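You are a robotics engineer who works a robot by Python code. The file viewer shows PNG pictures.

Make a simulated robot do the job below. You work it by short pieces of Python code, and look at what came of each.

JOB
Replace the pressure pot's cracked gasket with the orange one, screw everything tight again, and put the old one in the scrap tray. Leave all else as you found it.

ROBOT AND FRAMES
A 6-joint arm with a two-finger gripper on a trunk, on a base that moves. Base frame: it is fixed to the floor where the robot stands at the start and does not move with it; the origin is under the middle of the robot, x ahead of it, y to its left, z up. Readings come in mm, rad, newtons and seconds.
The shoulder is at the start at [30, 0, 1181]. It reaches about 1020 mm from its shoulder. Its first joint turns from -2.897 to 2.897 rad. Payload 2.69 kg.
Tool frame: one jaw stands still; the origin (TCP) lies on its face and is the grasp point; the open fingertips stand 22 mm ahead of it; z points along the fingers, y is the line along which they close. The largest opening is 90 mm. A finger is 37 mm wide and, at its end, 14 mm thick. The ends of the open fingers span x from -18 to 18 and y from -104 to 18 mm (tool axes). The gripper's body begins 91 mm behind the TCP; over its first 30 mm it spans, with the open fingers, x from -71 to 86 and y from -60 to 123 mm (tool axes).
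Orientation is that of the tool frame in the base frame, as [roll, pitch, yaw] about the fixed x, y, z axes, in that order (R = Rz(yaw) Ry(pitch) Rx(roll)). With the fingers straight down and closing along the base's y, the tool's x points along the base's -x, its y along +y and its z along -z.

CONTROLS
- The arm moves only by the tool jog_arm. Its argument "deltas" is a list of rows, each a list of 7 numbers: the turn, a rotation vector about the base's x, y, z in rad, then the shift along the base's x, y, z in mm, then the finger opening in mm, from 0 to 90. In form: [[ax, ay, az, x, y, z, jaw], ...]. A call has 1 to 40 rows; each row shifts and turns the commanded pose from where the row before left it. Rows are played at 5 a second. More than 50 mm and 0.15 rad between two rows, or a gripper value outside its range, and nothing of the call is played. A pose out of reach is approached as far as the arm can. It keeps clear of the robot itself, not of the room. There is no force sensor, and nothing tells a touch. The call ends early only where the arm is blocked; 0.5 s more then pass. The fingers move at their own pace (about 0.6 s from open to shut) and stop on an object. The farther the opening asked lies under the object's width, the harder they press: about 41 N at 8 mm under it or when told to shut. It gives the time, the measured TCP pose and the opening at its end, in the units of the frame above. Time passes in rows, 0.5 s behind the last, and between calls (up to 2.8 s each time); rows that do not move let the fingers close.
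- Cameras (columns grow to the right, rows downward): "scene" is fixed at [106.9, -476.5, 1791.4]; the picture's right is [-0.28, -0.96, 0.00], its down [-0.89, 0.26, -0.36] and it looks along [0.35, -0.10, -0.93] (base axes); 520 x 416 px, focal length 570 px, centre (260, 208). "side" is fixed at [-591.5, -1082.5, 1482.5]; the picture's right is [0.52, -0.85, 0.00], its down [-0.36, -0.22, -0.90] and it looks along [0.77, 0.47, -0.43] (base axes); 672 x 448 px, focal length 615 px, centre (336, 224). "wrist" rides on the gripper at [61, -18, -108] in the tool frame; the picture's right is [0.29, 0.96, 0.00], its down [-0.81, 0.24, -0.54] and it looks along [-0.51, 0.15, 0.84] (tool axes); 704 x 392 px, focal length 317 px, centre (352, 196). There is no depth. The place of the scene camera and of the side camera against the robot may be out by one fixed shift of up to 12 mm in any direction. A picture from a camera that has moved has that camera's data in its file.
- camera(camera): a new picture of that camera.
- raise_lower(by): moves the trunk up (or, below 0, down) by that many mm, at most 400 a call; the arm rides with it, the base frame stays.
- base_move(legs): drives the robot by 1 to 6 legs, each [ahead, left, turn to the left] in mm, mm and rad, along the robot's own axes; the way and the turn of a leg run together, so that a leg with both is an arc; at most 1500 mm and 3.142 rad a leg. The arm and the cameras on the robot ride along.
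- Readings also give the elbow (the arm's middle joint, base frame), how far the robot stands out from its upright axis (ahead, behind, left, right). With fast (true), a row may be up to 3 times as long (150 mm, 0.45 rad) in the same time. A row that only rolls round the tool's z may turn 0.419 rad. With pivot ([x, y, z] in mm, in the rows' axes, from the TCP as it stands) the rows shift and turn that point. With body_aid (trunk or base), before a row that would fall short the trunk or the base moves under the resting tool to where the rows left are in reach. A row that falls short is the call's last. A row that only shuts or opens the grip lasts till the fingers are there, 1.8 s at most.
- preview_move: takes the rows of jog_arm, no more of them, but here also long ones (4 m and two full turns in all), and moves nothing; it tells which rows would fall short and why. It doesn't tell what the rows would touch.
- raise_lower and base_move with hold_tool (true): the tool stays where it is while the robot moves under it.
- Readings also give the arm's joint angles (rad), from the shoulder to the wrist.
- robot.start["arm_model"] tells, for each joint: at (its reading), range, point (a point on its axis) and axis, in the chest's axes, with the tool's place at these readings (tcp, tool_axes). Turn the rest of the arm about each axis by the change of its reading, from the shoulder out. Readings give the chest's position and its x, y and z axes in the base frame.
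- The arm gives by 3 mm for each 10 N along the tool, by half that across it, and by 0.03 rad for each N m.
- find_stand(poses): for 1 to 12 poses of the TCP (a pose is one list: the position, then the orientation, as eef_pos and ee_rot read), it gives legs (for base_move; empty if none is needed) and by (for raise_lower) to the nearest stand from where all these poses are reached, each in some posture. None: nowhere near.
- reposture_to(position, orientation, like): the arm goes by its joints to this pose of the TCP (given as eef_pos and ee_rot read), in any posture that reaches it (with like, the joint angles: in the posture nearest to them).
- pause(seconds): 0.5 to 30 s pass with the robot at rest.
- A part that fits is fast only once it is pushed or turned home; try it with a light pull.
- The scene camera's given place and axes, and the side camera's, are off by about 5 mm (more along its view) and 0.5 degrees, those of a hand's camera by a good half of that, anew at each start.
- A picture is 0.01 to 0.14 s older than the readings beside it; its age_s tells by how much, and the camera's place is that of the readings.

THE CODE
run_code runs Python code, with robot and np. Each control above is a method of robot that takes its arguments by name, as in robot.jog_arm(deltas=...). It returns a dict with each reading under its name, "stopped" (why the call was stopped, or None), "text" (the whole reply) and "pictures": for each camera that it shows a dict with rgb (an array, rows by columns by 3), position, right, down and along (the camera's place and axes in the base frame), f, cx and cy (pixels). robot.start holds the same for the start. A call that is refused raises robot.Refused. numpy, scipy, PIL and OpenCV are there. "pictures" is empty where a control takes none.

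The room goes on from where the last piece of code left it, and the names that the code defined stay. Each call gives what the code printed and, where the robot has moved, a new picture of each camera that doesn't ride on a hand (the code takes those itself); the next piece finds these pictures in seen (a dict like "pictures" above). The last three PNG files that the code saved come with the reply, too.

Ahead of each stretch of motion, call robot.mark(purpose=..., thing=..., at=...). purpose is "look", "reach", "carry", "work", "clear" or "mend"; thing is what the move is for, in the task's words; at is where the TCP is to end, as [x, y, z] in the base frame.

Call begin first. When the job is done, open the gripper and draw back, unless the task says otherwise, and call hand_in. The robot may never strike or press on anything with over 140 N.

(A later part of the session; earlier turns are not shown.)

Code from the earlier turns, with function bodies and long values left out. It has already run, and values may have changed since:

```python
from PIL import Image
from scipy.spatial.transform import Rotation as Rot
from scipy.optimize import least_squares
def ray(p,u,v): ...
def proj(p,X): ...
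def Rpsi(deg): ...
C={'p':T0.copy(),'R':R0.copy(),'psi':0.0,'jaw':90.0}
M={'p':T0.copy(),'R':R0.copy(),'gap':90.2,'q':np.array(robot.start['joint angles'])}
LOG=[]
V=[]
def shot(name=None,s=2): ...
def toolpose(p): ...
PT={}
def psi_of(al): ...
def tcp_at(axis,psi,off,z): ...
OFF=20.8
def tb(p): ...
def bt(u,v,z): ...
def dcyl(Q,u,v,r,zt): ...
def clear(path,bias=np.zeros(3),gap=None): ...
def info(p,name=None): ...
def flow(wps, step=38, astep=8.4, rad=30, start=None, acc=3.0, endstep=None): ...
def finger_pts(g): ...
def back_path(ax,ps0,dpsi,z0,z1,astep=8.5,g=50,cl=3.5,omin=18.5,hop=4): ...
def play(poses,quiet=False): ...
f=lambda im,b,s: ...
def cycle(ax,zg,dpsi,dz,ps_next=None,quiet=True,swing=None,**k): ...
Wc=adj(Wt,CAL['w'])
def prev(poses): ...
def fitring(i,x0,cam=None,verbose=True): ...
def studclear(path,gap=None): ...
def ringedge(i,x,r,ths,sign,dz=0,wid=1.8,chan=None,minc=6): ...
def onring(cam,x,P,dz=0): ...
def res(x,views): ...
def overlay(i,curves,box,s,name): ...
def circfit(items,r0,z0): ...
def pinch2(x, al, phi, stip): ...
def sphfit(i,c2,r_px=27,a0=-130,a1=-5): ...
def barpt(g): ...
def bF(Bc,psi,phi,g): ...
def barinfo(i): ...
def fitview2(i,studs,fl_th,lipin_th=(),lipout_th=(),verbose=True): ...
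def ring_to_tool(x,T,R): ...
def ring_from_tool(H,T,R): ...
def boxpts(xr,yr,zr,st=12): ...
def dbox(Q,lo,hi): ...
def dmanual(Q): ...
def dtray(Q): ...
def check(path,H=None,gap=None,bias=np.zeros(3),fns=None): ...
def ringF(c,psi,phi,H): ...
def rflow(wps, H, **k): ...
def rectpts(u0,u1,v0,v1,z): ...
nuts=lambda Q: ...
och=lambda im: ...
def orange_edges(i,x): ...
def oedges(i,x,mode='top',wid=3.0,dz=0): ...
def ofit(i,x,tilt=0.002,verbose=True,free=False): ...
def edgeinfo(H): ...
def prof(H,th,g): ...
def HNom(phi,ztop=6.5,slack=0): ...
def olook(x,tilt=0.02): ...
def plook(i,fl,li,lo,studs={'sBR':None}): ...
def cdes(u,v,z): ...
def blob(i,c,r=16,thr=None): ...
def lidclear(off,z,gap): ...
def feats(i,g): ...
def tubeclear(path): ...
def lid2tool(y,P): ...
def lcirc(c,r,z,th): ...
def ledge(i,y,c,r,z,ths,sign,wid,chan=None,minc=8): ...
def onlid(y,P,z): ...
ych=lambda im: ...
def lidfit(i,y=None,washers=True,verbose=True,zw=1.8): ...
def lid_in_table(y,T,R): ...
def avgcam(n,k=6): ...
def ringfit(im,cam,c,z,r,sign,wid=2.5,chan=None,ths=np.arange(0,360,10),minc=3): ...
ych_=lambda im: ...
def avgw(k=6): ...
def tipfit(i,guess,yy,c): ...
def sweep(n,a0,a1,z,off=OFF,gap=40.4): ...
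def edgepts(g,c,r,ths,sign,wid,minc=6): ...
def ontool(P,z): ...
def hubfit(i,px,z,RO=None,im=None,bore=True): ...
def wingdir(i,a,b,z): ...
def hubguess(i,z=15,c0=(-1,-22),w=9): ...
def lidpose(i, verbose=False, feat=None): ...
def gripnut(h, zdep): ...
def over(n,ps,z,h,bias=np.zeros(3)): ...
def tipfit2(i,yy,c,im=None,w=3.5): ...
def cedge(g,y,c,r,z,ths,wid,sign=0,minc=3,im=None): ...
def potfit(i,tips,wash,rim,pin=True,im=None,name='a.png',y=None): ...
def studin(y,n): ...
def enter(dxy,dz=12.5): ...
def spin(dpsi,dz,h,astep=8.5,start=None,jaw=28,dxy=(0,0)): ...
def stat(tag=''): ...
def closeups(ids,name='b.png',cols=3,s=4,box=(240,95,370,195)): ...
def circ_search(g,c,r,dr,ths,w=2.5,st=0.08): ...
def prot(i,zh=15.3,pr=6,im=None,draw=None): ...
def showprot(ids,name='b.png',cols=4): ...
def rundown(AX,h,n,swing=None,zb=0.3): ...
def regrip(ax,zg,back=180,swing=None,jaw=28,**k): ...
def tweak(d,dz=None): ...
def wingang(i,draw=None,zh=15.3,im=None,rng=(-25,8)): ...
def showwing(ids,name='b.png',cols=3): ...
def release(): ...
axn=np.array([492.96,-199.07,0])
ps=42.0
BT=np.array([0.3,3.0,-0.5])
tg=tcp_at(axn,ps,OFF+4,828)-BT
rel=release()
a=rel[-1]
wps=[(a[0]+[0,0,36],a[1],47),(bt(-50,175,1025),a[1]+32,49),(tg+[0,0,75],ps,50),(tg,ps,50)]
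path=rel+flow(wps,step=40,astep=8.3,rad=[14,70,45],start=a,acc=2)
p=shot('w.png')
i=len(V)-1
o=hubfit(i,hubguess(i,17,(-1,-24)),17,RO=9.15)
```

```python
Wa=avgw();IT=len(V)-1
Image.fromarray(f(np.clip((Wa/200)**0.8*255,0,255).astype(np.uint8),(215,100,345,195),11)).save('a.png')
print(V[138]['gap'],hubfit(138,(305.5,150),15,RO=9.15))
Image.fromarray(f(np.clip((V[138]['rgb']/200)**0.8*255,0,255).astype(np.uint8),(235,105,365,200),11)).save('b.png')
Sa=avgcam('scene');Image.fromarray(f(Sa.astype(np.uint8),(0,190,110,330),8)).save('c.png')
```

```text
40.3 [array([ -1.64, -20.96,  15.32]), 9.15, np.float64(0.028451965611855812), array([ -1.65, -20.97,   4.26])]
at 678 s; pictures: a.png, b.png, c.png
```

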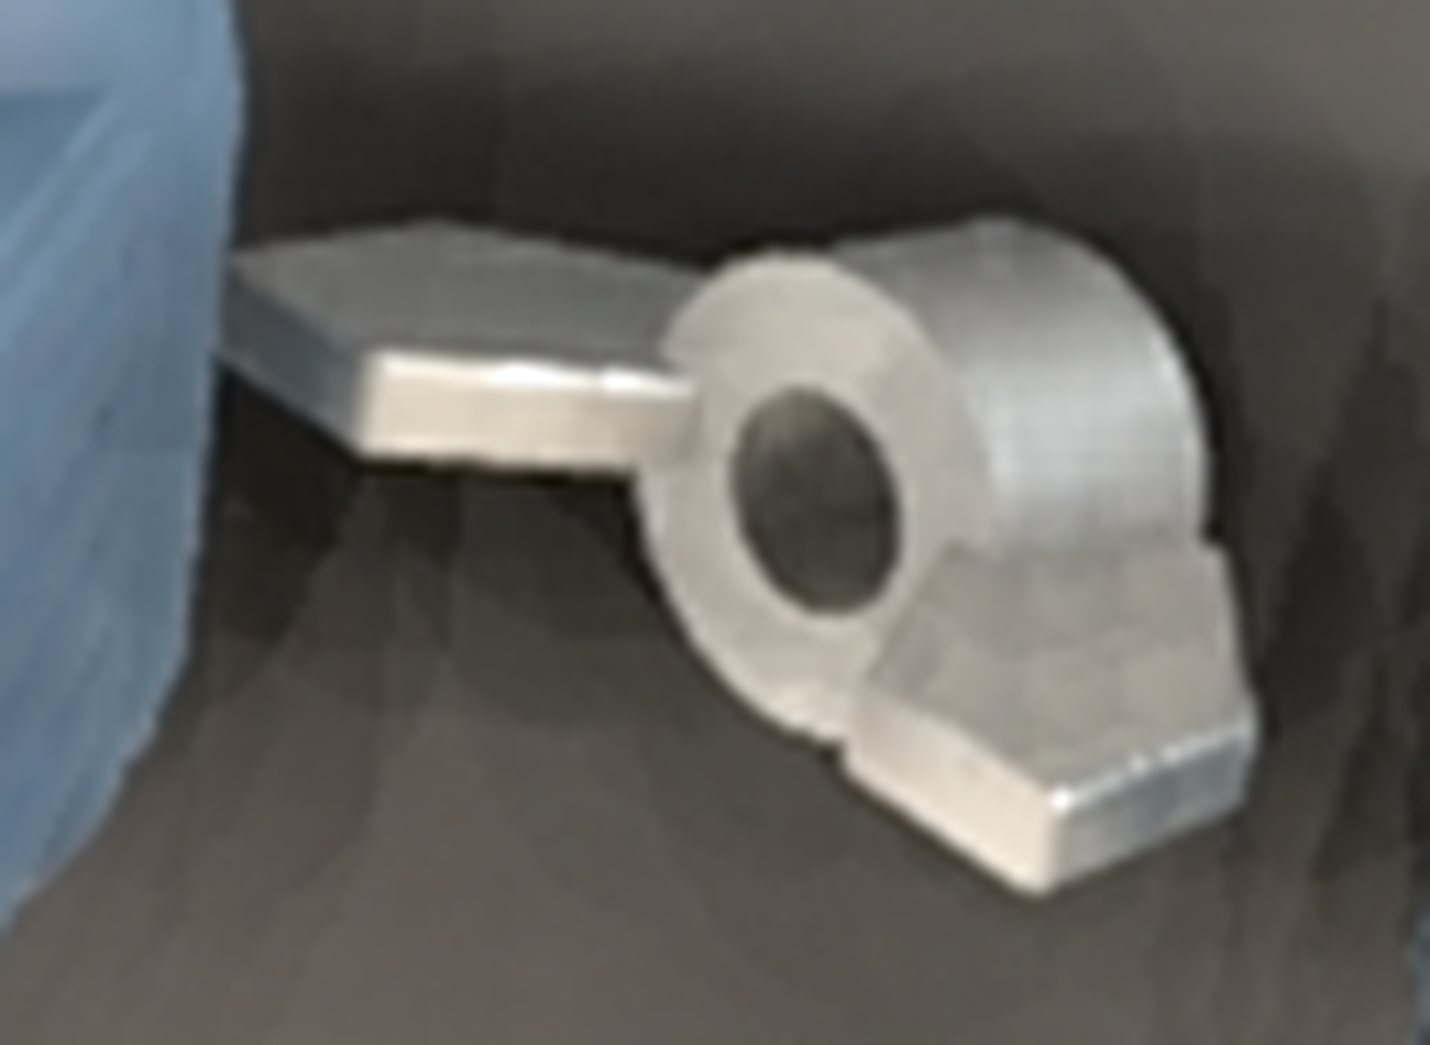

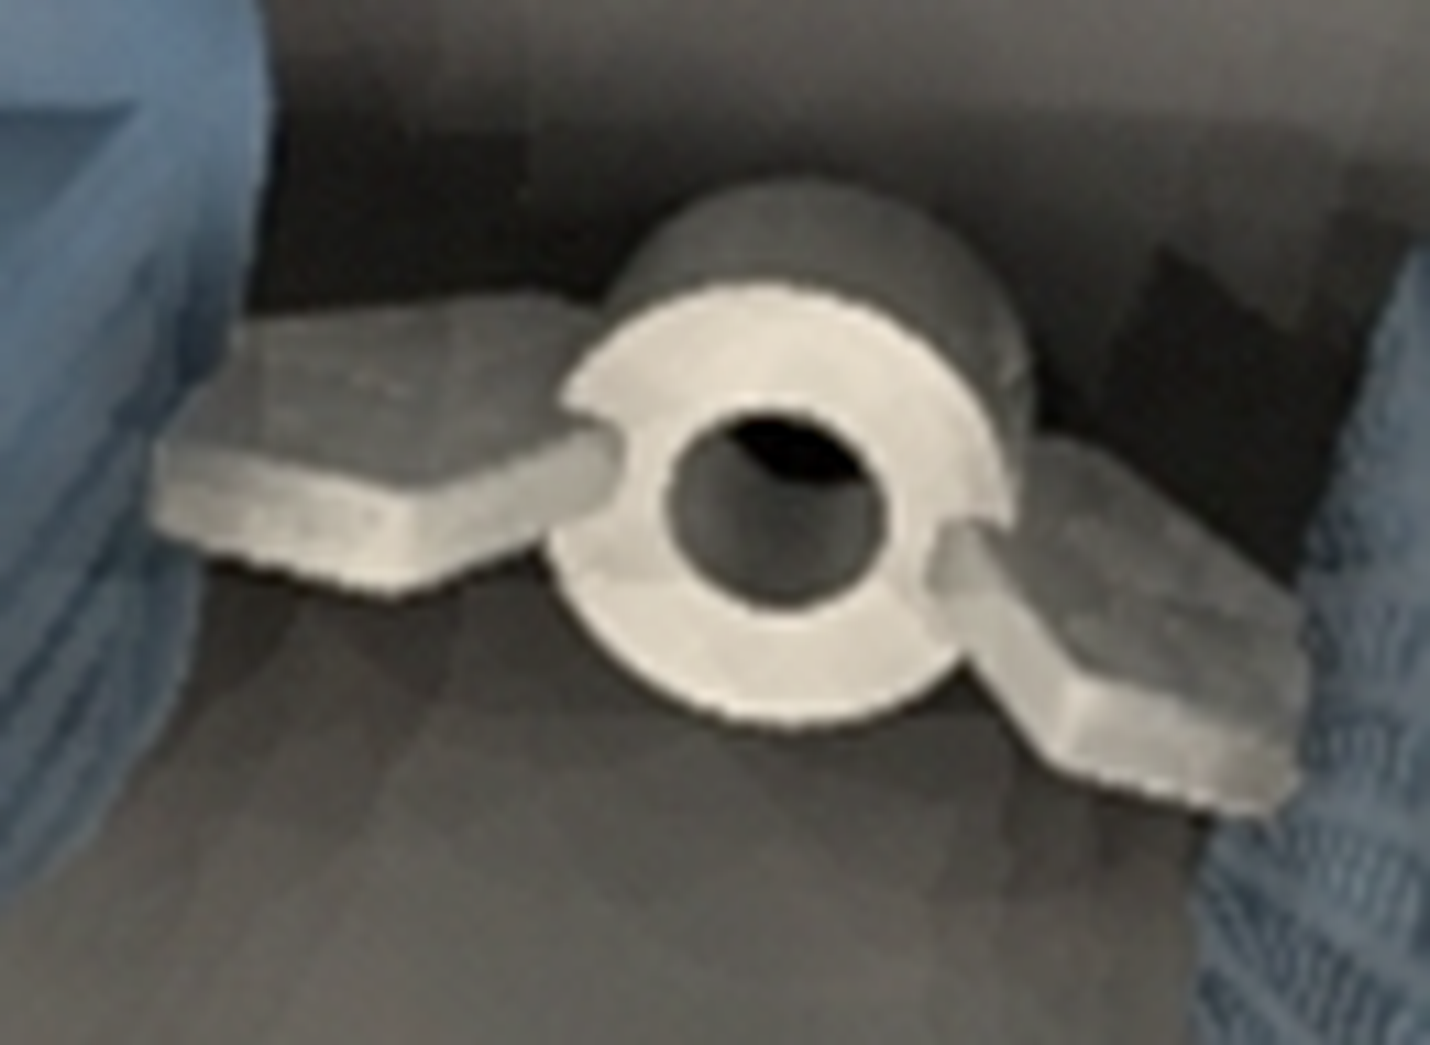

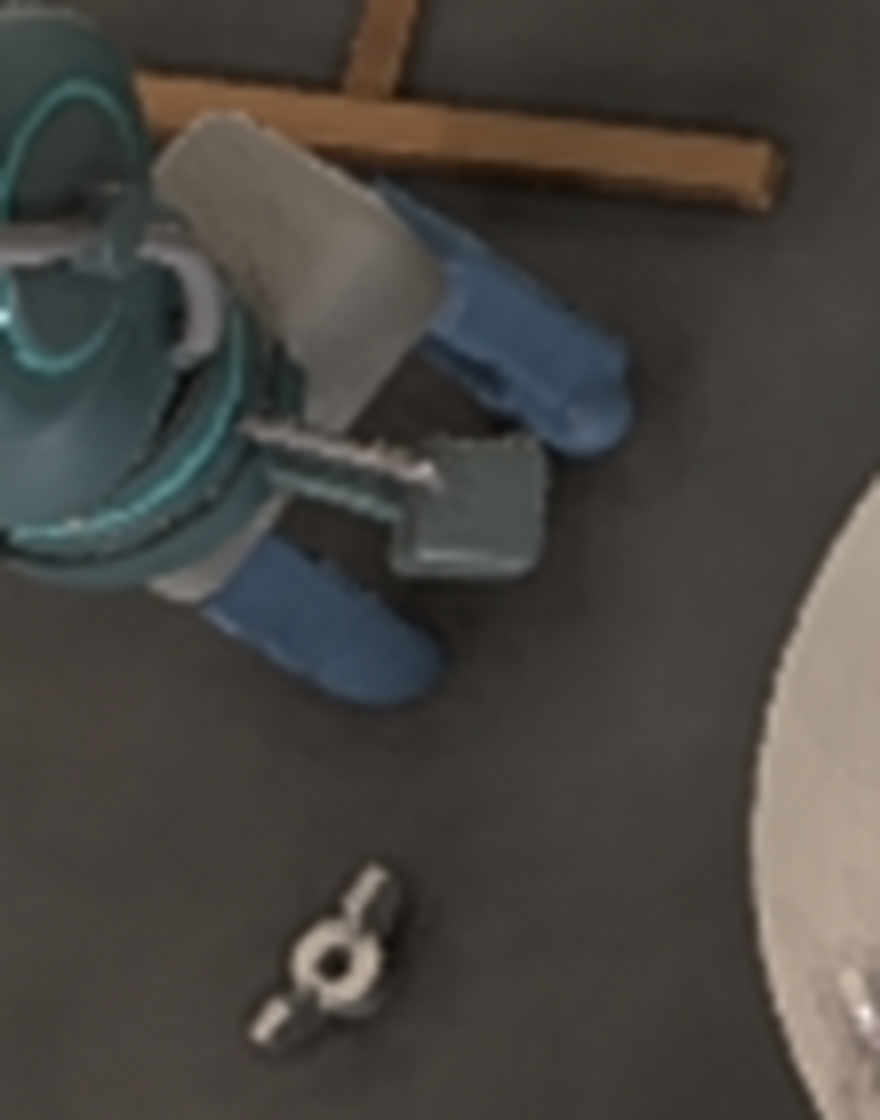

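```python
def onx(P,x):
    o=Wc['position'];out=[]
    for u,v in P:
        d=ray(Wc,u,v)[1];out.append(o+d*(x-o[0])/d[0])
    return np.array(out)
h0=np.array([-1.64,-20.96,15.32])
for nm,P in(('L',[(540,290),(240,328),(160,440),(410,500),(590,420)]),('R',[(1085,438),(1305,605),(1300,735),(1090,675),(965,520)])):
    Q=onx(np.array(P)/11+[235,105],h0[0]+1.65)-h0;print(nm,np.c_[Q[:,1],-Q[:,2]].round(1).tolist())
# model (y, height over hub top)
def npt(sx,y_,hh): return np.array([sx*1.65,y_,-hh])
obs=[(npt(1,-12,11.6),(372,352)),(npt(-1,-12,11.6),(360,452)),(npt(1,-21,11.6),(230,262)),(npt(1,-21,2),(440,220)),
     (npt(1,12,11.6),(870,690)),(npt(-1,12,11.6),(845,765)),(npt(1,21,11.6),(1062,798)),(npt(-1,21,11.6),(1040,895)),(npt(1,21,2),(1253,720)),(npt(-1,21,2),(1243,800)),(np.zeros(3),(816,500))]
def rs(x):
    Rn=Rot.from_rotvec(x[3:6]).as_matrix();return np.concatenate([proj(Wc,x[:3]+Rn@a)-(np.array(b)/11+[215,100]) for a,b in obs])
s=least_squares(rs,[0,-28,14,-0.7,0,0],loss='soft_l1');print(s.x[:3],np.degrees(s.x[3:]),s.fun.round(1));XN=s.x
Rn=Rot.from_rotvec(XN[3:]).as_matrix();T,R=toolpose(V[IT]);T=(T+V[IT]['T'])/2
for nm,a in(('hub bottom L edge',[0,-9.17,12]),('wing L lower',npt(0,-21,2)),('wing L top',npt(0,-21,11.6)),('wing R top',npt(0,21,11.6)),('wing R lower',npt(0,21,2))):
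    q=XN[:3]+Rn@np.array(a);print(nm,q,'z',(T+R@q)[2])
fm=finger_pts(49.3)[1];print(fm[fm[:,2]>4][:,1].max(),fm[:,2].max())
```

```text
L [[-11.6, -10.8], [-20.8, 0.3], [-20.9, 10.9], [-12.3, 10.4], [-7.6, -0.1]]
R [[11.3, -11.3], [20.8, -1.2], [20.6, 10.0], [12.6, 9.7], [7.0, -0.4]]
[  2.46 -26.63  10.  ] [-36.13   2.37  -2.22] [ 0.5  1.2  1.1 -0.2 -1.3 -0.1 -0.8  0.2 -0.9 -1.4  0.  -0.4 -0.   0.5  0.3 -0.4  0.2  0.5 -0.7  0.8  3.1 -1.1]
hub bottom L edge [  2.85 -26.97  25.09] z 801.4119639340853
wing L lower [  1.87 -44.76  20.77] z 805.7684891541883
wing L top [  1.38 -50.41  13.03] z 813.5278128999366
wing R top [  2.37 -16.51 -11.76] z 838.234872932292
wing R lower [  2.86 -10.86  -4.01] z 830.4755491865436
-49.381638136504 15.102373019459463
at 678 s; pictures: none, as the robot has not moved
```

```python
obs=[(npt(1,-12.4,10.1),(372,352)),(npt(-1,-12.4,10.1),(360,452)),(npt(1,-20.8,10.4),(230,262)),(npt(1,-20.8,-0.5),(440,220)),
     (npt(1,12.4,10.1),(870,690)),(npt(-1,12.4,10.1),(845,765)),(npt(1,20.8,10.4),(1062,798)),(npt(-1,20.8,10.4),(1040,895)),(npt(1,20.8,-0.5),(1253,720)),(npt(-1,20.8,-0.5),(1243,800)),(np.zeros(3),(816,500)),(npt(1,11.5,-11),(1220,548))]
s=least_squares(rs,XN,loss='soft_l1');print(s.x[:3],np.degrees(s.x[3:]),s.fun.round(1));XN=s.x;Rn=Rot.from_rotvec(XN[3:]).as_matrix()
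pv=XN[:3]+Rn@npt(0,-11.5,-11);print('pivot',pv,(T+R@pv)[2],'tip',XN[:3]+Rn@npt(0,-20.8,10.4))
need=max(pv[1]+11.5+21+4,3);print('shift',need)
p0=C['p'].copy();ps=C['psi'];ey=Rpsi(ps)[:,1]
robot.mark(purpose='mend',thing='back-right wing nut',at=[float(x) for x in p0+ey*need])
path=[(p0+ey*need*a+[0,0,dz],ps,j) for a,dz,j in((0.45,0.5,50),(0.85,1,50+need*0.5),(1,1.5,50+need),(1,1.5,53+need),(1,1.5,56+need),(1,1.5,56+need))]
r=play(path);p=shot('w.png');info(p)
```

```text
[  0.18 -28.21  12.72] [-33.63   0.94   0.13] [ 0.2  0.8  0.4 -0.9 -1.6 -0.   0.2  0.3  0.6 -0.7  1.2  0.  -0.4  0.6 -0.4 -0.6  0.1  0.4 -1.   0.2 -0.7  0.1  1.  -0.4]
pivot [  0.42 -31.69  28.25] 798.2661422004612 tip [  0.17 -51.28  15.58]
shift 4.809884527643117
t679.0 pos [ 473.  -179.   828.9] psi 42.0 err [ 0.18  1.03 -1.13] rot err(deg) [-0.23 -0.13 -0.17] gap 61.2 q1 0.40 q7 -1.11 
   settled [ 473.28 -180.06  828.7 ] err [ 0.46 -0.03 -1.33] yaw err -0.03
at 679 s; pictures: scene, side, w.png
```

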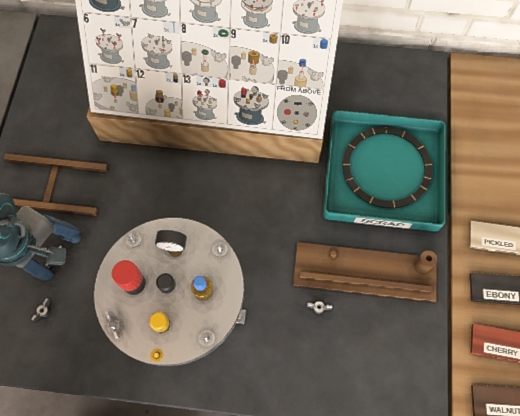

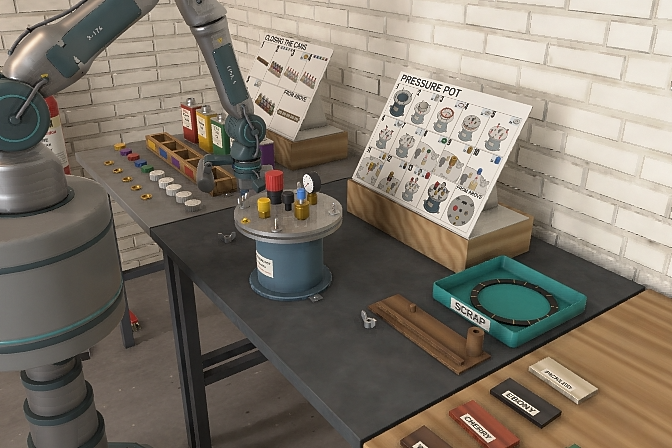

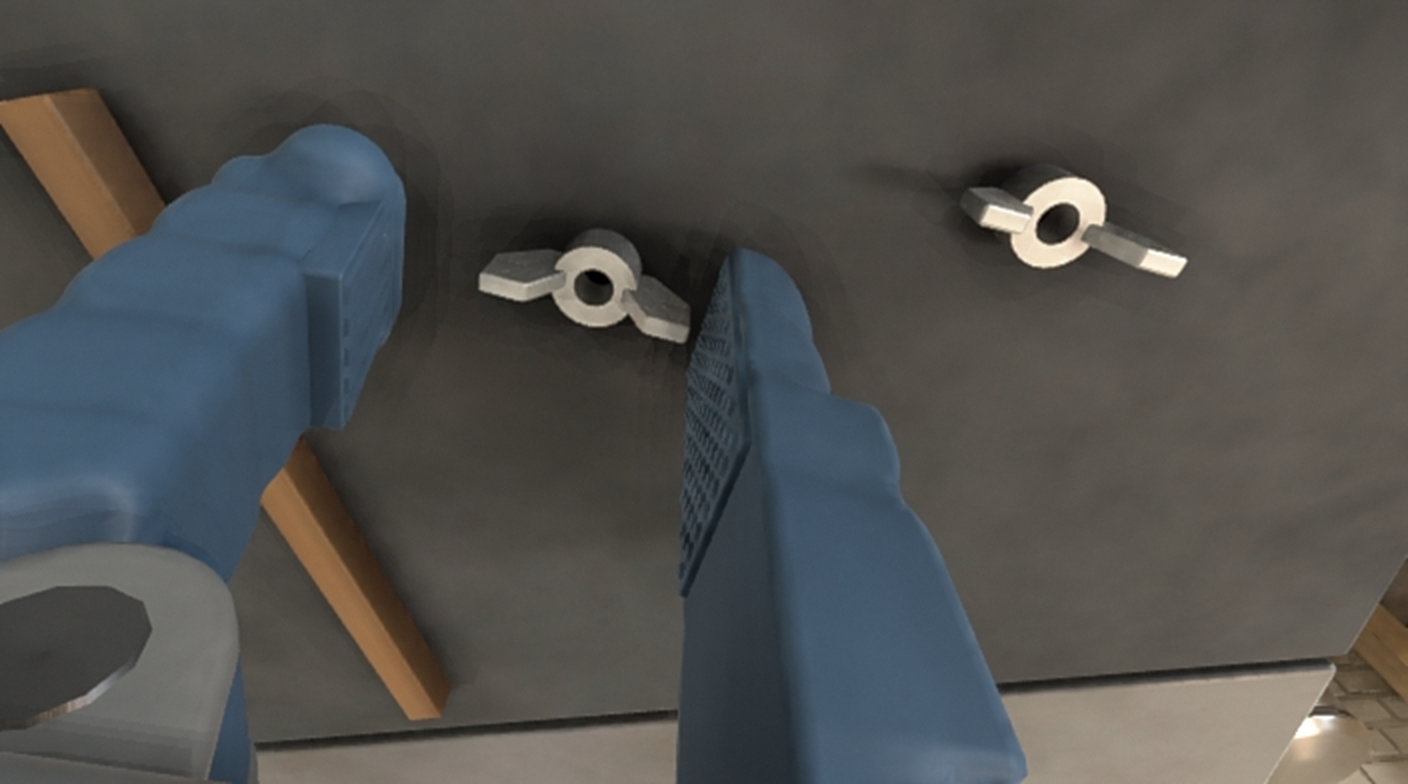

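```python
i=len(V)-1;o=hubfit(i,hubguess(i,17,(-1,-24)),17,RO=9.15);print(o)
def gripnut(h,zdep):
    R_=C['R'];p0=C['p'].copy();ps=C['psi']
    d=R_@np.array([h[0]+1.2,h[1]+OFF+0.3,zdep])
    path=[(p0+d*0.6,ps,max(49,C['jaw']-6)),(p0+d,ps,48),(p0+d,ps,44),(p0+d,ps,40),(p0+d,ps,28)]
    r=play(path);p=shot('w.png');info(p);i=len(V)-1
    o=hubfit(i,hubguess(i,14.5,(-1,-21),5),14.5,RO=9.15);print(o);return o[0]
assert o[2]<0.1 and 15<o[0][2]<21
robot.mark(purpose='reach',thing='back-right wing nut',at=[477.0,-183.0,826.0])
HB=gripnut(o[0],o[0][2]-14.8)
```

```text
[array([ -0.56, -25.37,  17.89]), 9.15, np.float64(0.03124805991553714), array([ -0.55, -25.36,   4.23])]
t680.8 pos [ 475.5 -183.   825.7] psi 42.0 err [ 0.28  0.63 -1.23] rot err(deg) [-0.04 -0.35 -0.23] gap 40.4 q1 0.41 q7 -1.12 
   settled [ 473.41 -181.97  826.07] err [-1.81  1.66 -0.86] yaw err 0.03 
[array([ -1.66, -20.96,  15.34]), 9.15, np.float64(0.04815322660186094), array([ -1.66, -20.95,   4.25])]
at 681 s; pictures: scene, side, w.png
```

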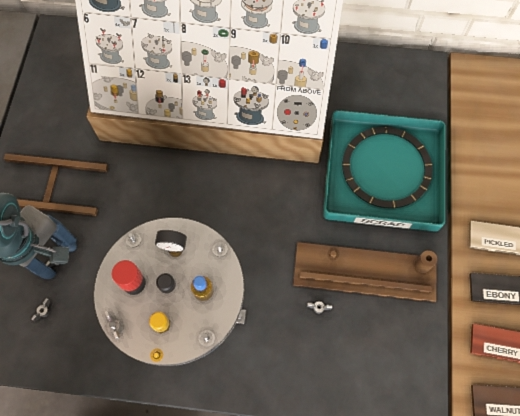

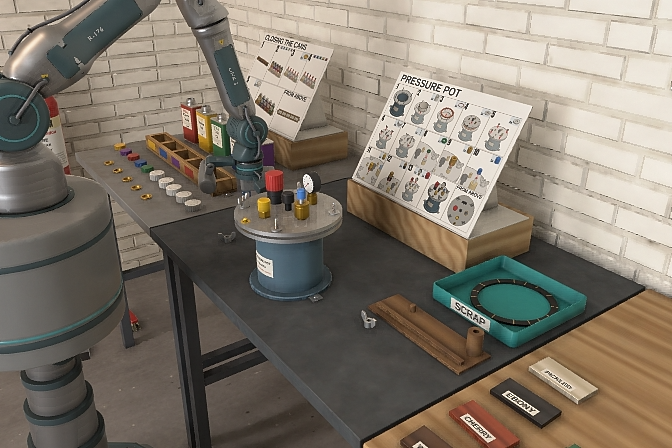

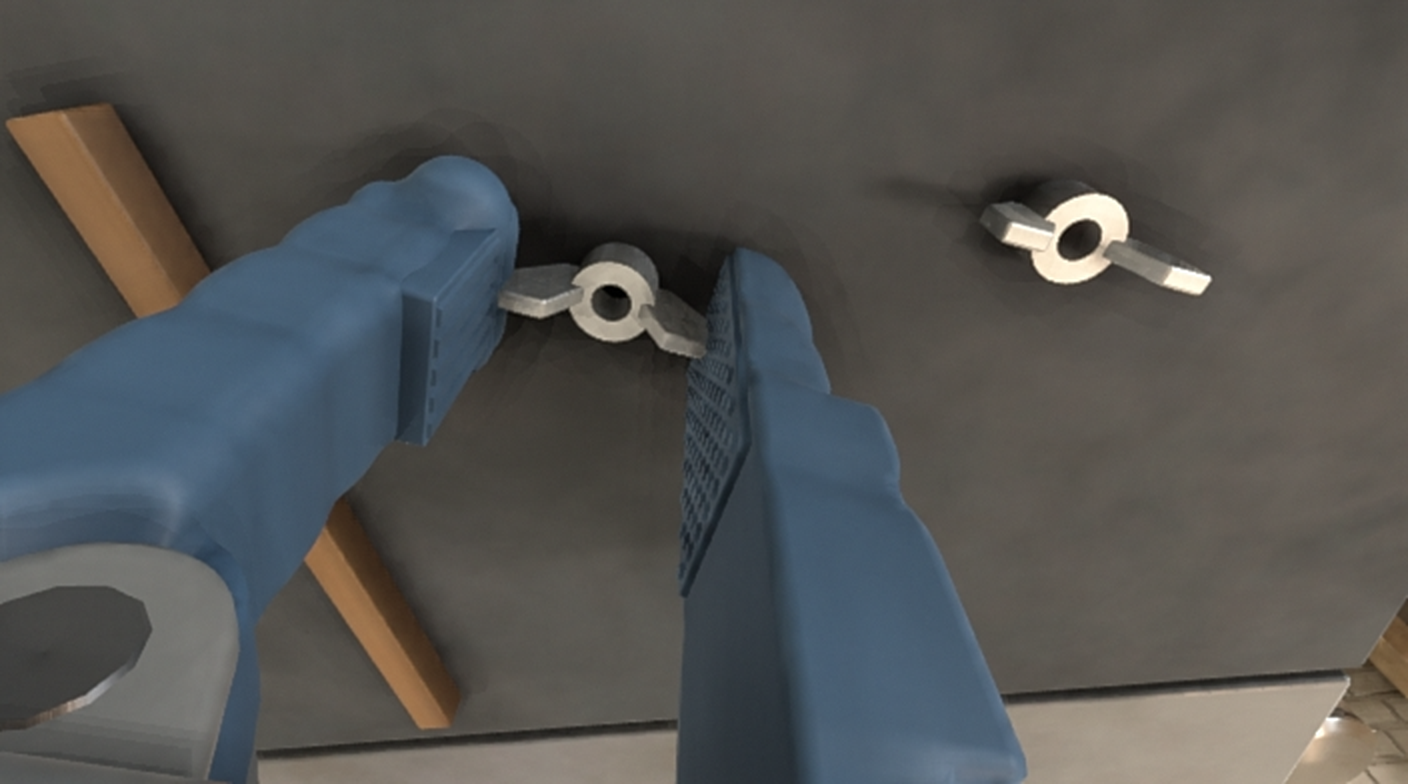

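```python
HB=np.array([-2.0,-21.0,16])
for l in LOG:
    if 215<l[0]<315: print('%.0f'%l[0],'%.1f'%l[2],(l[1]-Rpsi(l[2])[:,1]*OFF)[:2]-PT['sBR'][:2],l[3]-l[1],end=' | ')
print()
ps=42.0;tg=over('BR',ps,1023,HB,np.array([-0.3,2,0]));p0=C['p'].copy();t0=tb(tg)
wps=[(p0+[0,0,90],42,28),(bt(48,160,1078),ps,28),(np.r_[tg[:2],1078],ps,28),(tg,ps,28)]
path=flow(wps,step=40,astep=8,rad=[60,70,24],endstep=4)
nutp=lambda path:min(min(dcyl(tb(np.array([q[0]+Rpsi(q[1])@[x,y_,28] for x in(-11,7) for y_ in(-30,-12)])),*c) for c in((0,52,16.5,1026.5),(58,0,26,1031),(0,0,110,964),(66,66,4,987))) for q in path)
print(len(path),clear(path,bias=np.array([-0.3,2,0])),studclear(path,gap=40.4),nutp(path));print([tb(q[0]).round() for q in path])
prev(path)
```

```text
217 -22.7 [0.88 2.03] [-0.51  1.22  1.04] | 218 -22.7 [ 1.48 -0.37] [-1.41  0.62  1.54] | 219 -22.7 [ 0.98 -2.97] [ 0.59  0.52 -1.16] | 223 92.3 [ 1.   -2.96] [-0.41  2.52  1.14] | 229 -87.7 [ 1.03 -2.71] [-1.31 -1.78  0.34] | 234 92.3 [ 1.   -2.66] [-0.51  6.22 -0.06] | 240 -87.7 [ 1.03 -2.71] [-2.21  0.62  1.34] | 245 92.3 [ 1.   -2.66] [-0.61  4.02  0.94] | 251 -87.7 [ 1.33 -1.31] [-2.51  1.12  0.64] | 256 92.3 [ 1.3  -1.26] [-0.71  0.82  1.34] | 262 -87.7 [ 1.33 -1.31] [-1.51 -1.28  0.64] | 267 92.3 [ 1.3  -1.26] [-1.21  0.92  1.34] | 273 -87.7 [ 1.33 -1.31] [-2.01 -0.38  0.24] | 278 92.3 [ 1.3  -1.26] [-1.31  1.12  0.54] | 284 -87.7 [ 1.33 -1.31] [-3.01  0.32 -0.86] | 289 92.3 [ 1.3  -1.26] [-1.51  0.92  0.14] | 296 -87.7 [ 1.33 -1.31] [-2.61  1.12  2.04] | 300 92.3 [ 1.3  -1.26] [-0.61 -0.38  0.44] | 306 -87.7 [ 1.33 -1.31] [-1.51  0.32  1.34] | 310 24.3 [ 1.36 -1.35] [-0.21  0.12  1.94] | 314 42.0 [121.03 281.56] [-0.11 -0.28  1.14] | 
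16 {'gland': 11.2, 'blue': 18.0, 'red': 31.4, 'yel': 86.0, 'gauge': 17.8, 'knob': 41.9} 21.079716293949094 19.0
[array([ 47., 248., 840.]), array([ 47., 248., 866.]), array([ 47., 244., 905.]), array([ 47., 233., 942.]), array([ 48., 215., 976.]), array([  48.,  197., 1011.]), array([  48.,  175., 1043.]), array([  48.,  144., 1066.]), array([  48.,  107., 1077.]), array([  48.,   68., 1078.]), array([  48.,   29., 1078.]), array([  48.,  -10., 1078.]), array([  48.,  -49., 1076.]), array([  48.,  -61., 1052.]), array([  48.,  -61., 1033.]), array([  48.,  -61., 1023.])]
every row is in reach
at 681 s; pictures: scene, side
```

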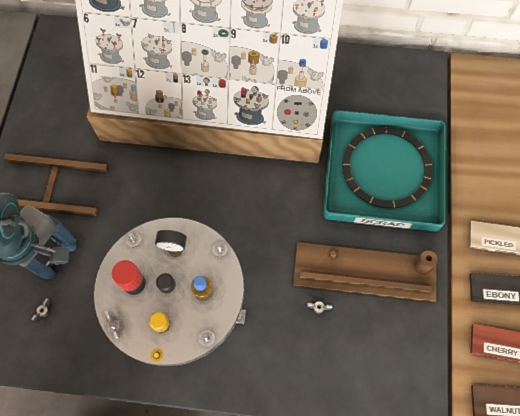

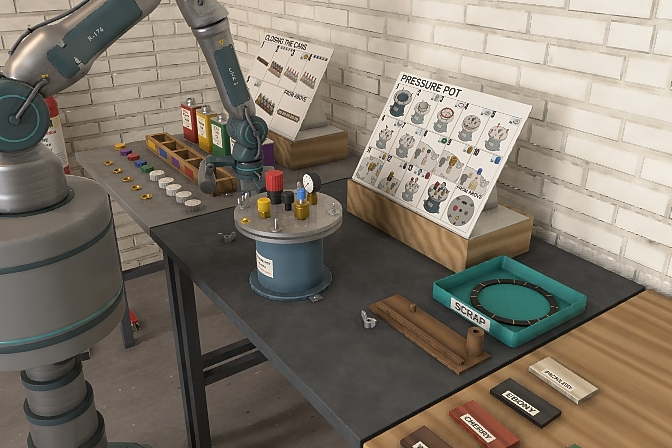

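```python
tg=over('BR',ps,1023,HB,np.array([-1.2,1.3,0]))
wps=[(p0+[0,0,90],42,28),(bt(48,160,1078),ps,28),(np.r_[tg[:2],1074],ps,28)]
path=flow(wps,step=40,astep=8,rad=[60,70],endstep=3)
path[-1]=(np.r_[tg[:2],1070],ps,28)
path+=[(np.r_[tg[:2],z],ps,28) for z in(1058,1043,1030,1023)]
print(len(path),clear(path,bias=np.array([-1.2,1.3,0])),nutp(path))
robot.mark(purpose='carry',thing='back-right wing nut',at=[float(tg[0]),float(tg[1]),997.0])
r=play(path);p=shot('w.png');info(p,'sBR');Wa=avgw()
Image.fromarray(f(Wa.astype(np.uint8),(265,90,355,180),12)).save('b.png')
print(hubfit(len(V)-1,(305.5,150),15,RO=9.15,im=Wa))
```

```text
18 {'gland': 11.2, 'blue': 18.0, 'red': 28.8, 'yel': 86.0, 'gauge': 17.8, 'knob': 41.9} 15.723996992244565
t685.7 pos [ 357.4 -466.9 1023.8] psi 42.0 err [0.48 1.33 0.77] rot err(deg) [ 0.   -0.31 -0.11] gap 40.4 q1 0.97 q7 -1.69 
   settled [ 355.21 -467.2  1022.15] err [-1.71  1.03 -0.88] yaw err -0.01 [ -2.42 -21.13  35.92]
[array([ -2.37, -20.99,  17.05]), 9.15, np.float64(0.0666609668796152), array([ -2.39, -20.98,   4.39])]
at 686 s; pictures: scene, side, w.png, b.png
```

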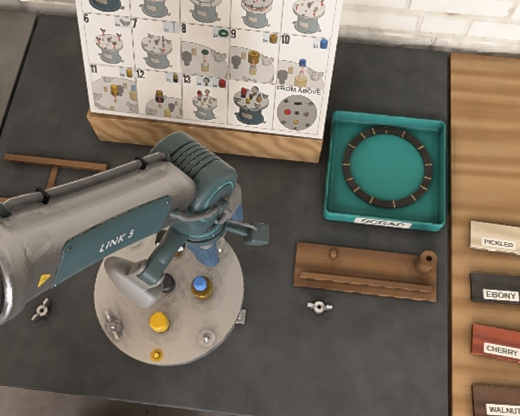

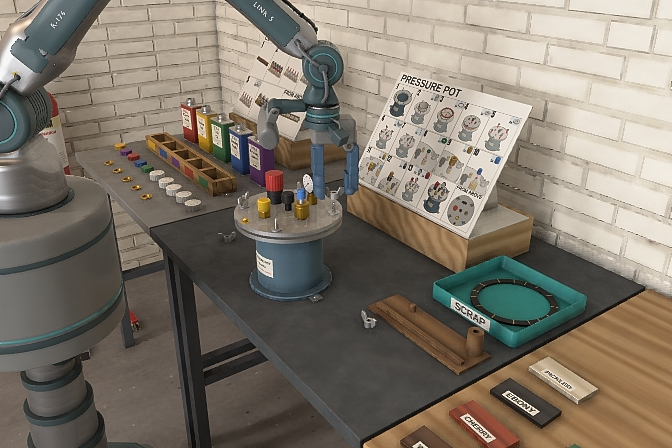

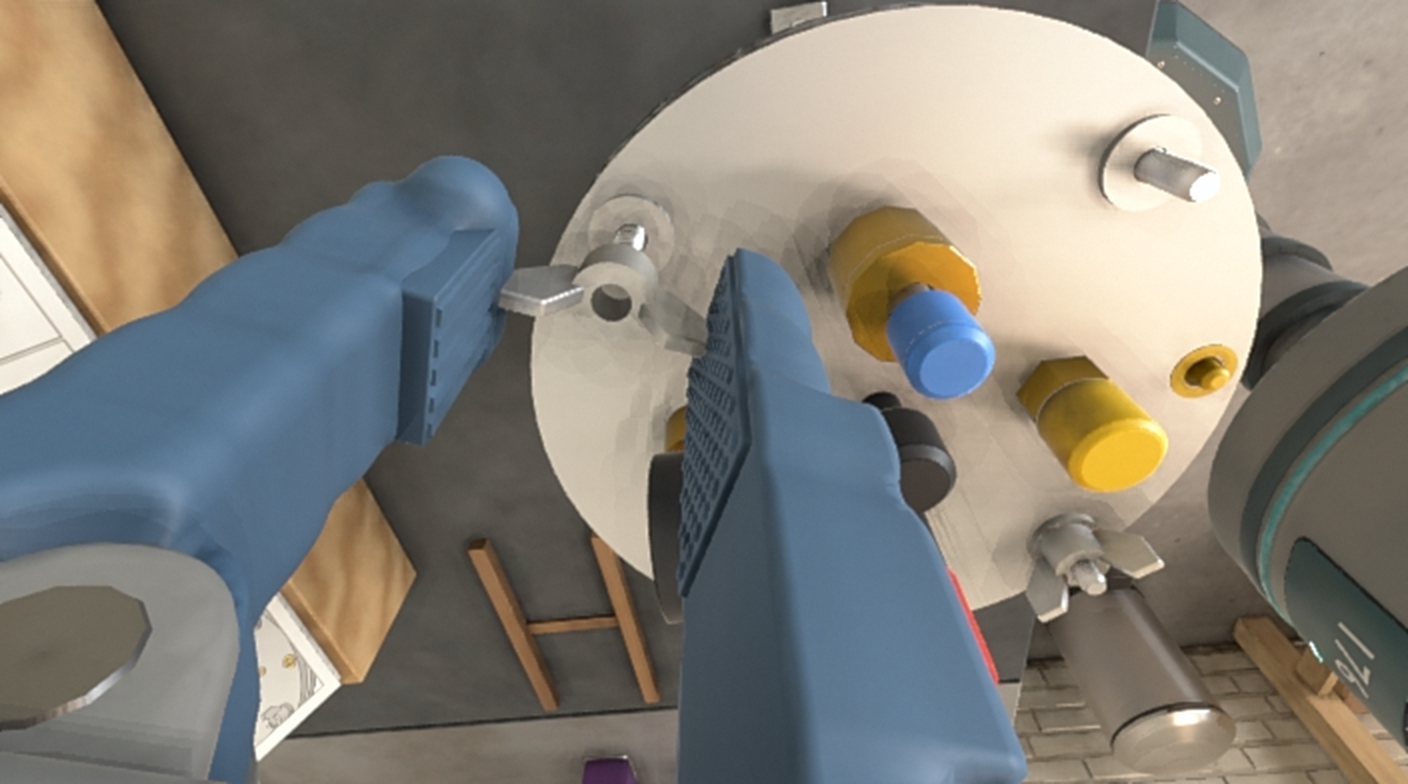

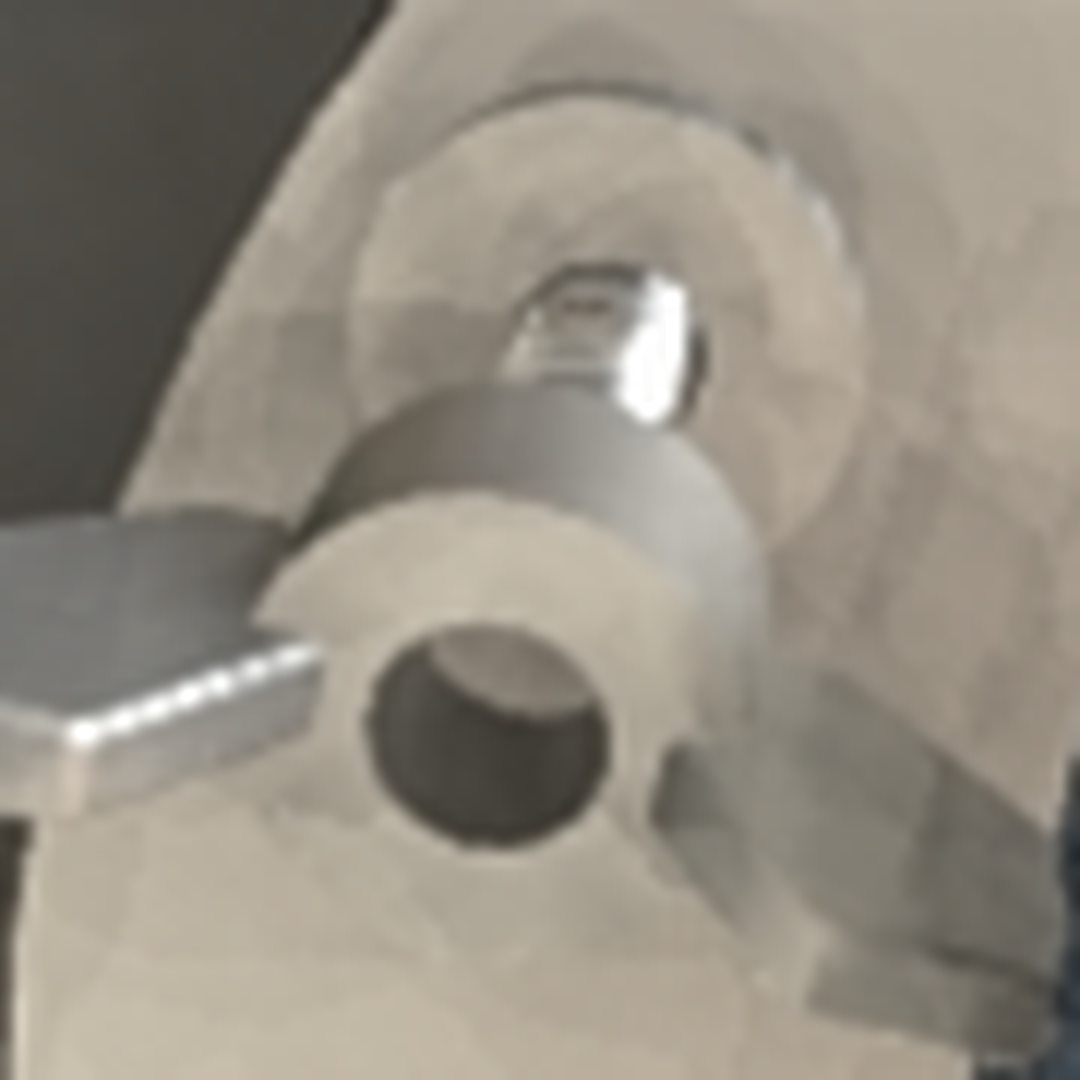

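```python
def footfit(E,Wpts=None):
    T,R=toolpose(V[-1]);z=(T[2]+M['p'][2])/2-965.3
    Q=ontool(np.array(E)/12+[265,90],z);s=least_squares(lambda x:np.linalg.norm(Q-x,axis=1)-4.25,[-2,-20]);print('z',z,'foot',s.x,np.abs(s.fun).max())
    if Wpts is not None:
        Q=ontool(np.array(Wpts)/12+[265,90],z);s2=least_squares(lambda x:np.linalg.norm(Q-x[:2],axis=1)-x[2],[-2,-20,11.5]);print('washer',s2.x,np.abs(s2.fun).max())
    v=(R.T@[0,0,-1]+M['R'].T@[0,0,-1])/2;print('vertical',v*21);return s.x-v[:2]*21
print(footfit([(522,315),(545,280),(590,260),(630,262),(680,290),(705,335),(707,375)],[(352,310),(385,195),(470,122),(590,95),(700,115),(790,180),(850,265),(868,350),(840,470),(790,535)]))
yp=potfit(len(V)-1,['FR'],{'FR':np.arange(0,360,10),'BR':np.arange(-200,0,8)},list(range(-170,-90,3))+list(range(-35,10,3)),im=Wa);print(studin(yp,'BR'))
```

```text
z 57.67396206129547 foot [ -1.74 -20.72] 0.07217201827186592
washer [ -1.9  -20.89  11.61] 0.17385014356143103
vertical [ 0.08  0.06 21.  ]
[ -1.83 -20.78]
dy [-0.23 -0.35 -0.76] [-0.02 -0.07  0.02] rim 0.71 {'FR': 36, 'BR': 25, 'pin': 30, 'rim': 35} med 0.35 {'FR': array([ 0.93, -0.06])}
[ -1.75 -20.83  35.96]
at 686 s; pictures: a.png
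```

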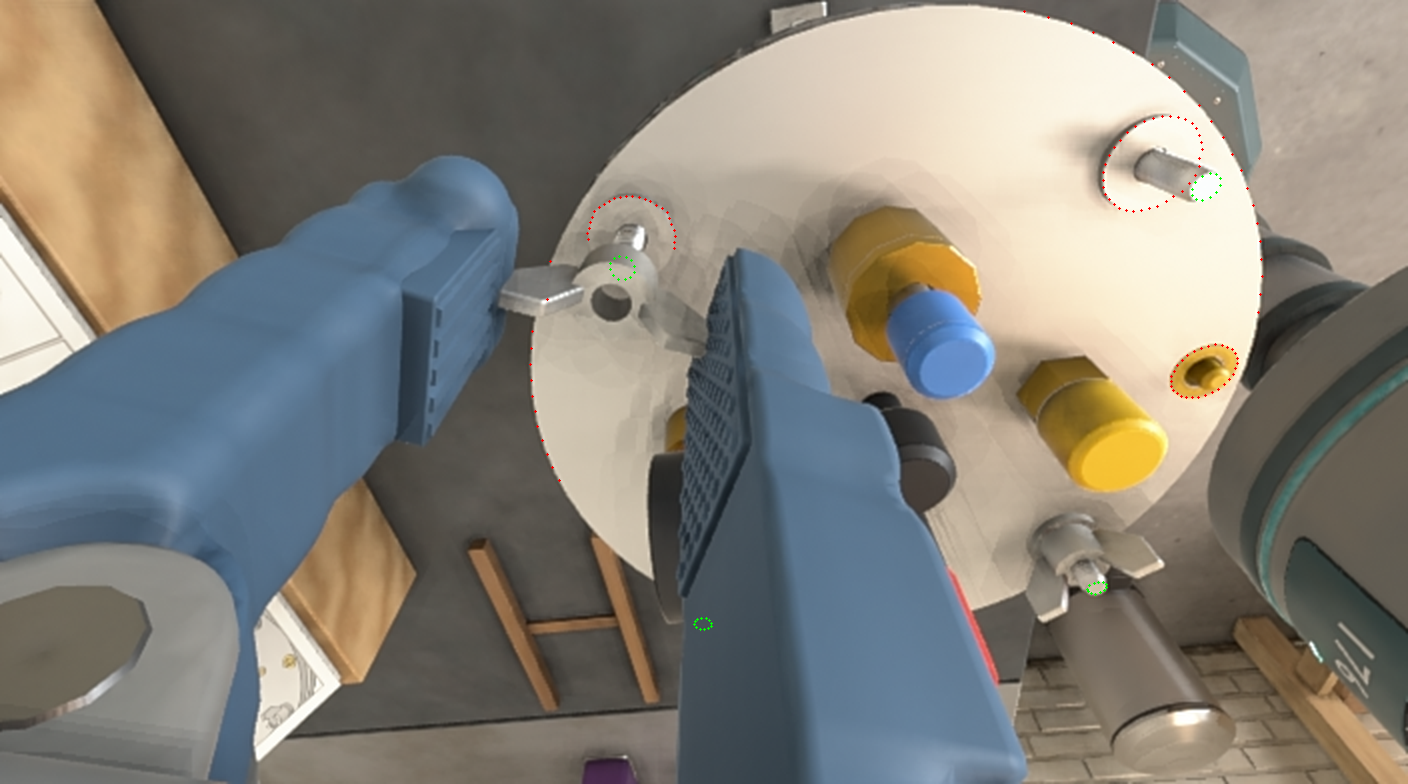

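```python
Wa=enter((0.2,0.25));e,_=stat('entered');i0=len(V)-1
def seatturn(n,dpsi):
    p0=C['p'].copy();ps=C['psi']
    robot.mark(purpose='work',thing=n,at=[float(p0[0]),float(p0[1]),992.0])
    r=play([(np.r_[p0[:2],z],ps,28) for z in(1008.5,1005.5,1002.5,1000,998,996.3)],True);e,_=stat('down')
    print('axis cmd',C['p']+C['R']@HB*[1,1,0],'prot',prot(len(V)-1))
    if e[2]<4.5:
        r=play(spin(dpsi,dpsi*1.25/360,HB),True);stat('turn');print('prot',prot(len(V)-1))
if e[2]<1.8:
    seatturn('back-right wing nut',psi_of(-150)-C['psi'])
print(PT['sBR']);closeups(range(i0,len(V)),'a.png')
```

```text
t687.7 pos [ 357.3 -465.2 1010.8] psi 42.0 err [0.68 2.93 0.27] rot err(deg) [ 0.   -0.31 -0.11] gap 40.4 q1 0.97 q7 -1.69 
   settled [ 356.94 -466.26 1009.59] err [ 0.32  1.87 -0.94] yaw err -0.07 
entered t688 psi 42.0 cmd z 1010.5 err [ 0.5   2.4  -0.33] z 1010.2 yaw -0.11 -0.07 gap 40.4 view 171
down t689 psi 42.0 cmd z 996.3 err [-0.18  2.49  0.92] z 997.2 yaw -0.17 -0.07 gap 40.4 view 172
axis cmd [ 372.16 -482.39  996.33] prot (4.4, array([ -1.42, -21.02,  15.3 ]))
turn t693 psi -82.7 cmd z 995.9 err [-1.31 -1.15  1.93] z 997.9 yaw 0.11 0.26 gap 40.4 view 173
prot (4.75, array([ -1.38, -21.07,  15.3 ]))
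[ 371.29 -481.24  986.28]
at 693 s; pictures: scene, side, b.png, a.png
```

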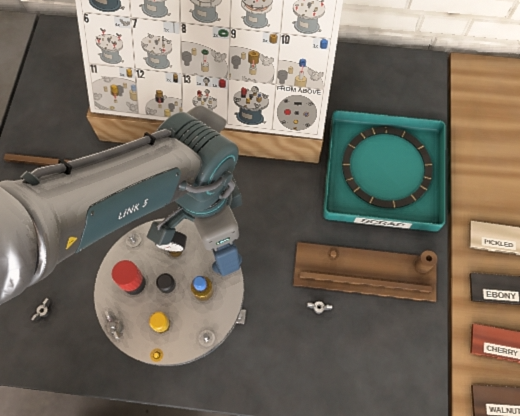

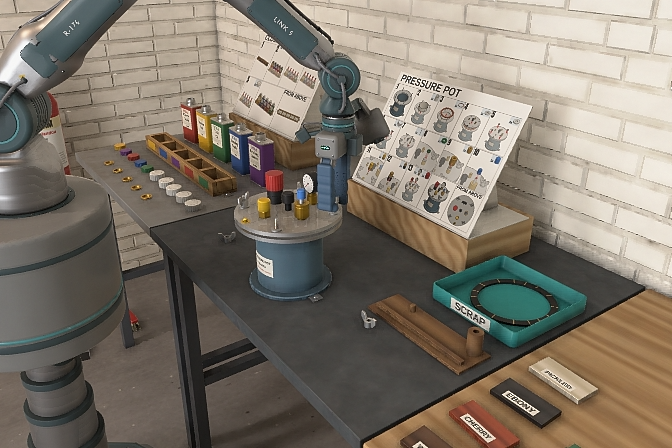

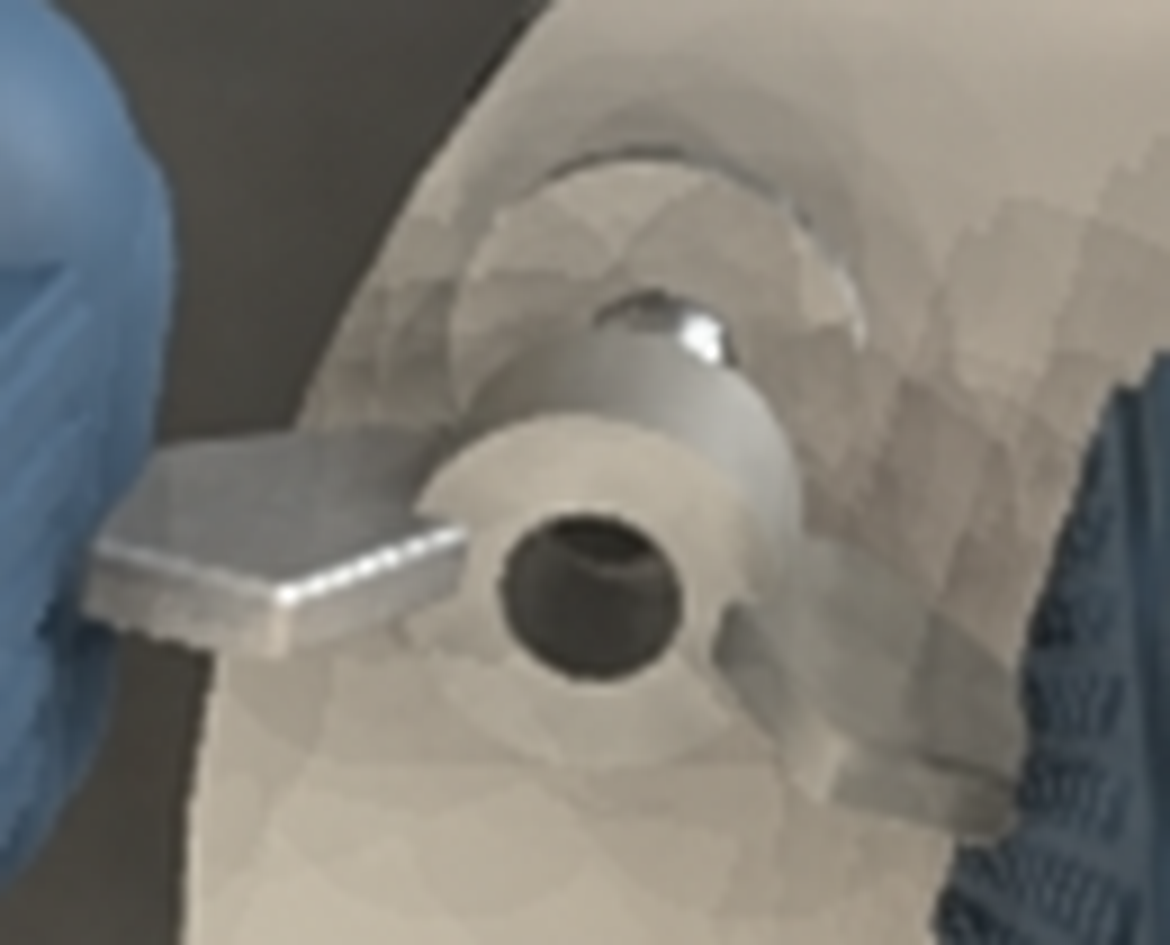

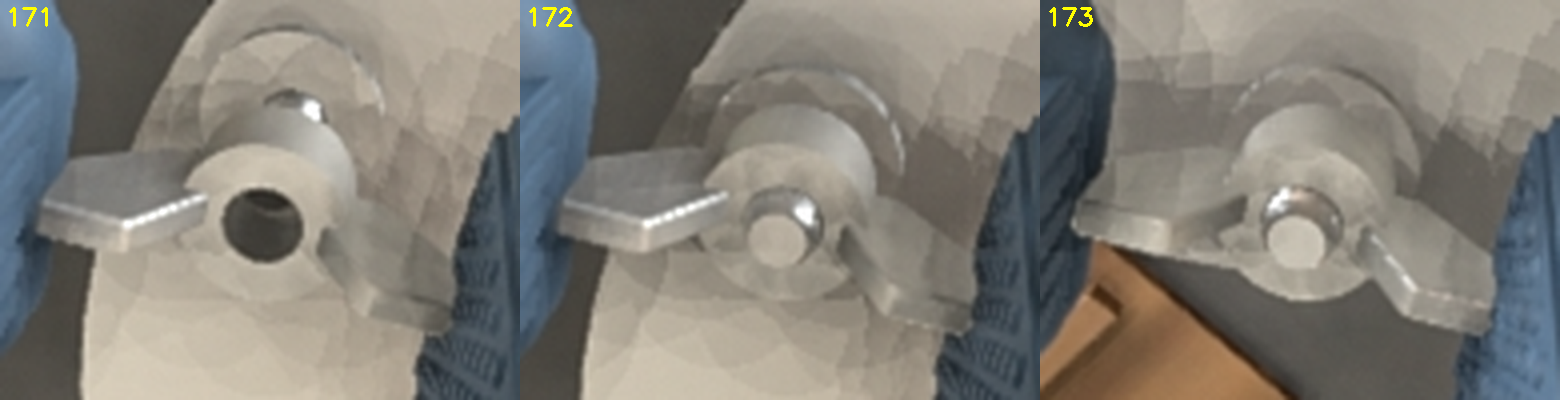

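```python
AX=PT['sBR']+[1.3,-1.2,0];i0=len(V)
print(clear(back_path(AX,C['psi'],180,996,996),bias=np.array([-1.3,1.2,0])))
def rundown(AX,h,n,swing=None,zb=0.3,lim=8.2):
    for k in range(n):
        ez,ye=cycle(AX,991.5+h+zb,-180,-0.6,swing=swing);h-=0.625
        a,b=prot(len(V)-2),prot(len(V)-1);w=wingang(len(V)-1)[0];print('    h %.2f protrusion %.2f -> %.2f'%(h,a[0],b[0]),'hub x %.1f %.1f'%(a[1][0],b[1][0]),'lag',w)
        if abs(ye)>1.2 or abs(ez)>3 or a[0]>lim or abs(w)>4 or M['gap']<39.9: break
    return h
hBR=rundown(AX,4.57,3,zb=-0.2);closeups(range(i0,len(V)),'a.png')
```

```text
{'gland': 9.4, 'blue': 12.5, 'red': 76.4, 'yel': 85.6, 'gauge': 4.0, 'knob': 43.4}
t704 grip err [-1.02  0.63  1.27] gap 40.4 | end err [-1.72  1.73  1.47] settled [-1.12  0.74 -0.6 ] z 994.6 yaw 0.17 0.25 gap 40.4
    h 3.95 protrusion 4.65 -> 5.25 hub x -1.3 -1.4 lag 1.5
t715 grip err [-0.42  1.83  0.87] gap 40.4 | end err [-1.32  0.43 -0.23] settled [-0.59  0.91 -1.11] z 993.5 yaw -0.29 -0.21 gap 40.4
    h 3.32 protrusion 5.20 -> 5.85 hub x -1.2 -1.2 lag 2.5
t726 grip err [-1.62  1.53  0.27] gap 40.4 | end err [-2.72 -0.07  0.17] settled [-1.08  1.51 -0.44] z 993.6 yaw -0.01 0.15 gap 40.4
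    h 2.70 protrusion 6.15 -> 6.40 hub x -1.0 -1.1 lag 3.0
at 726 s; pictures: scene, side, a.png
```

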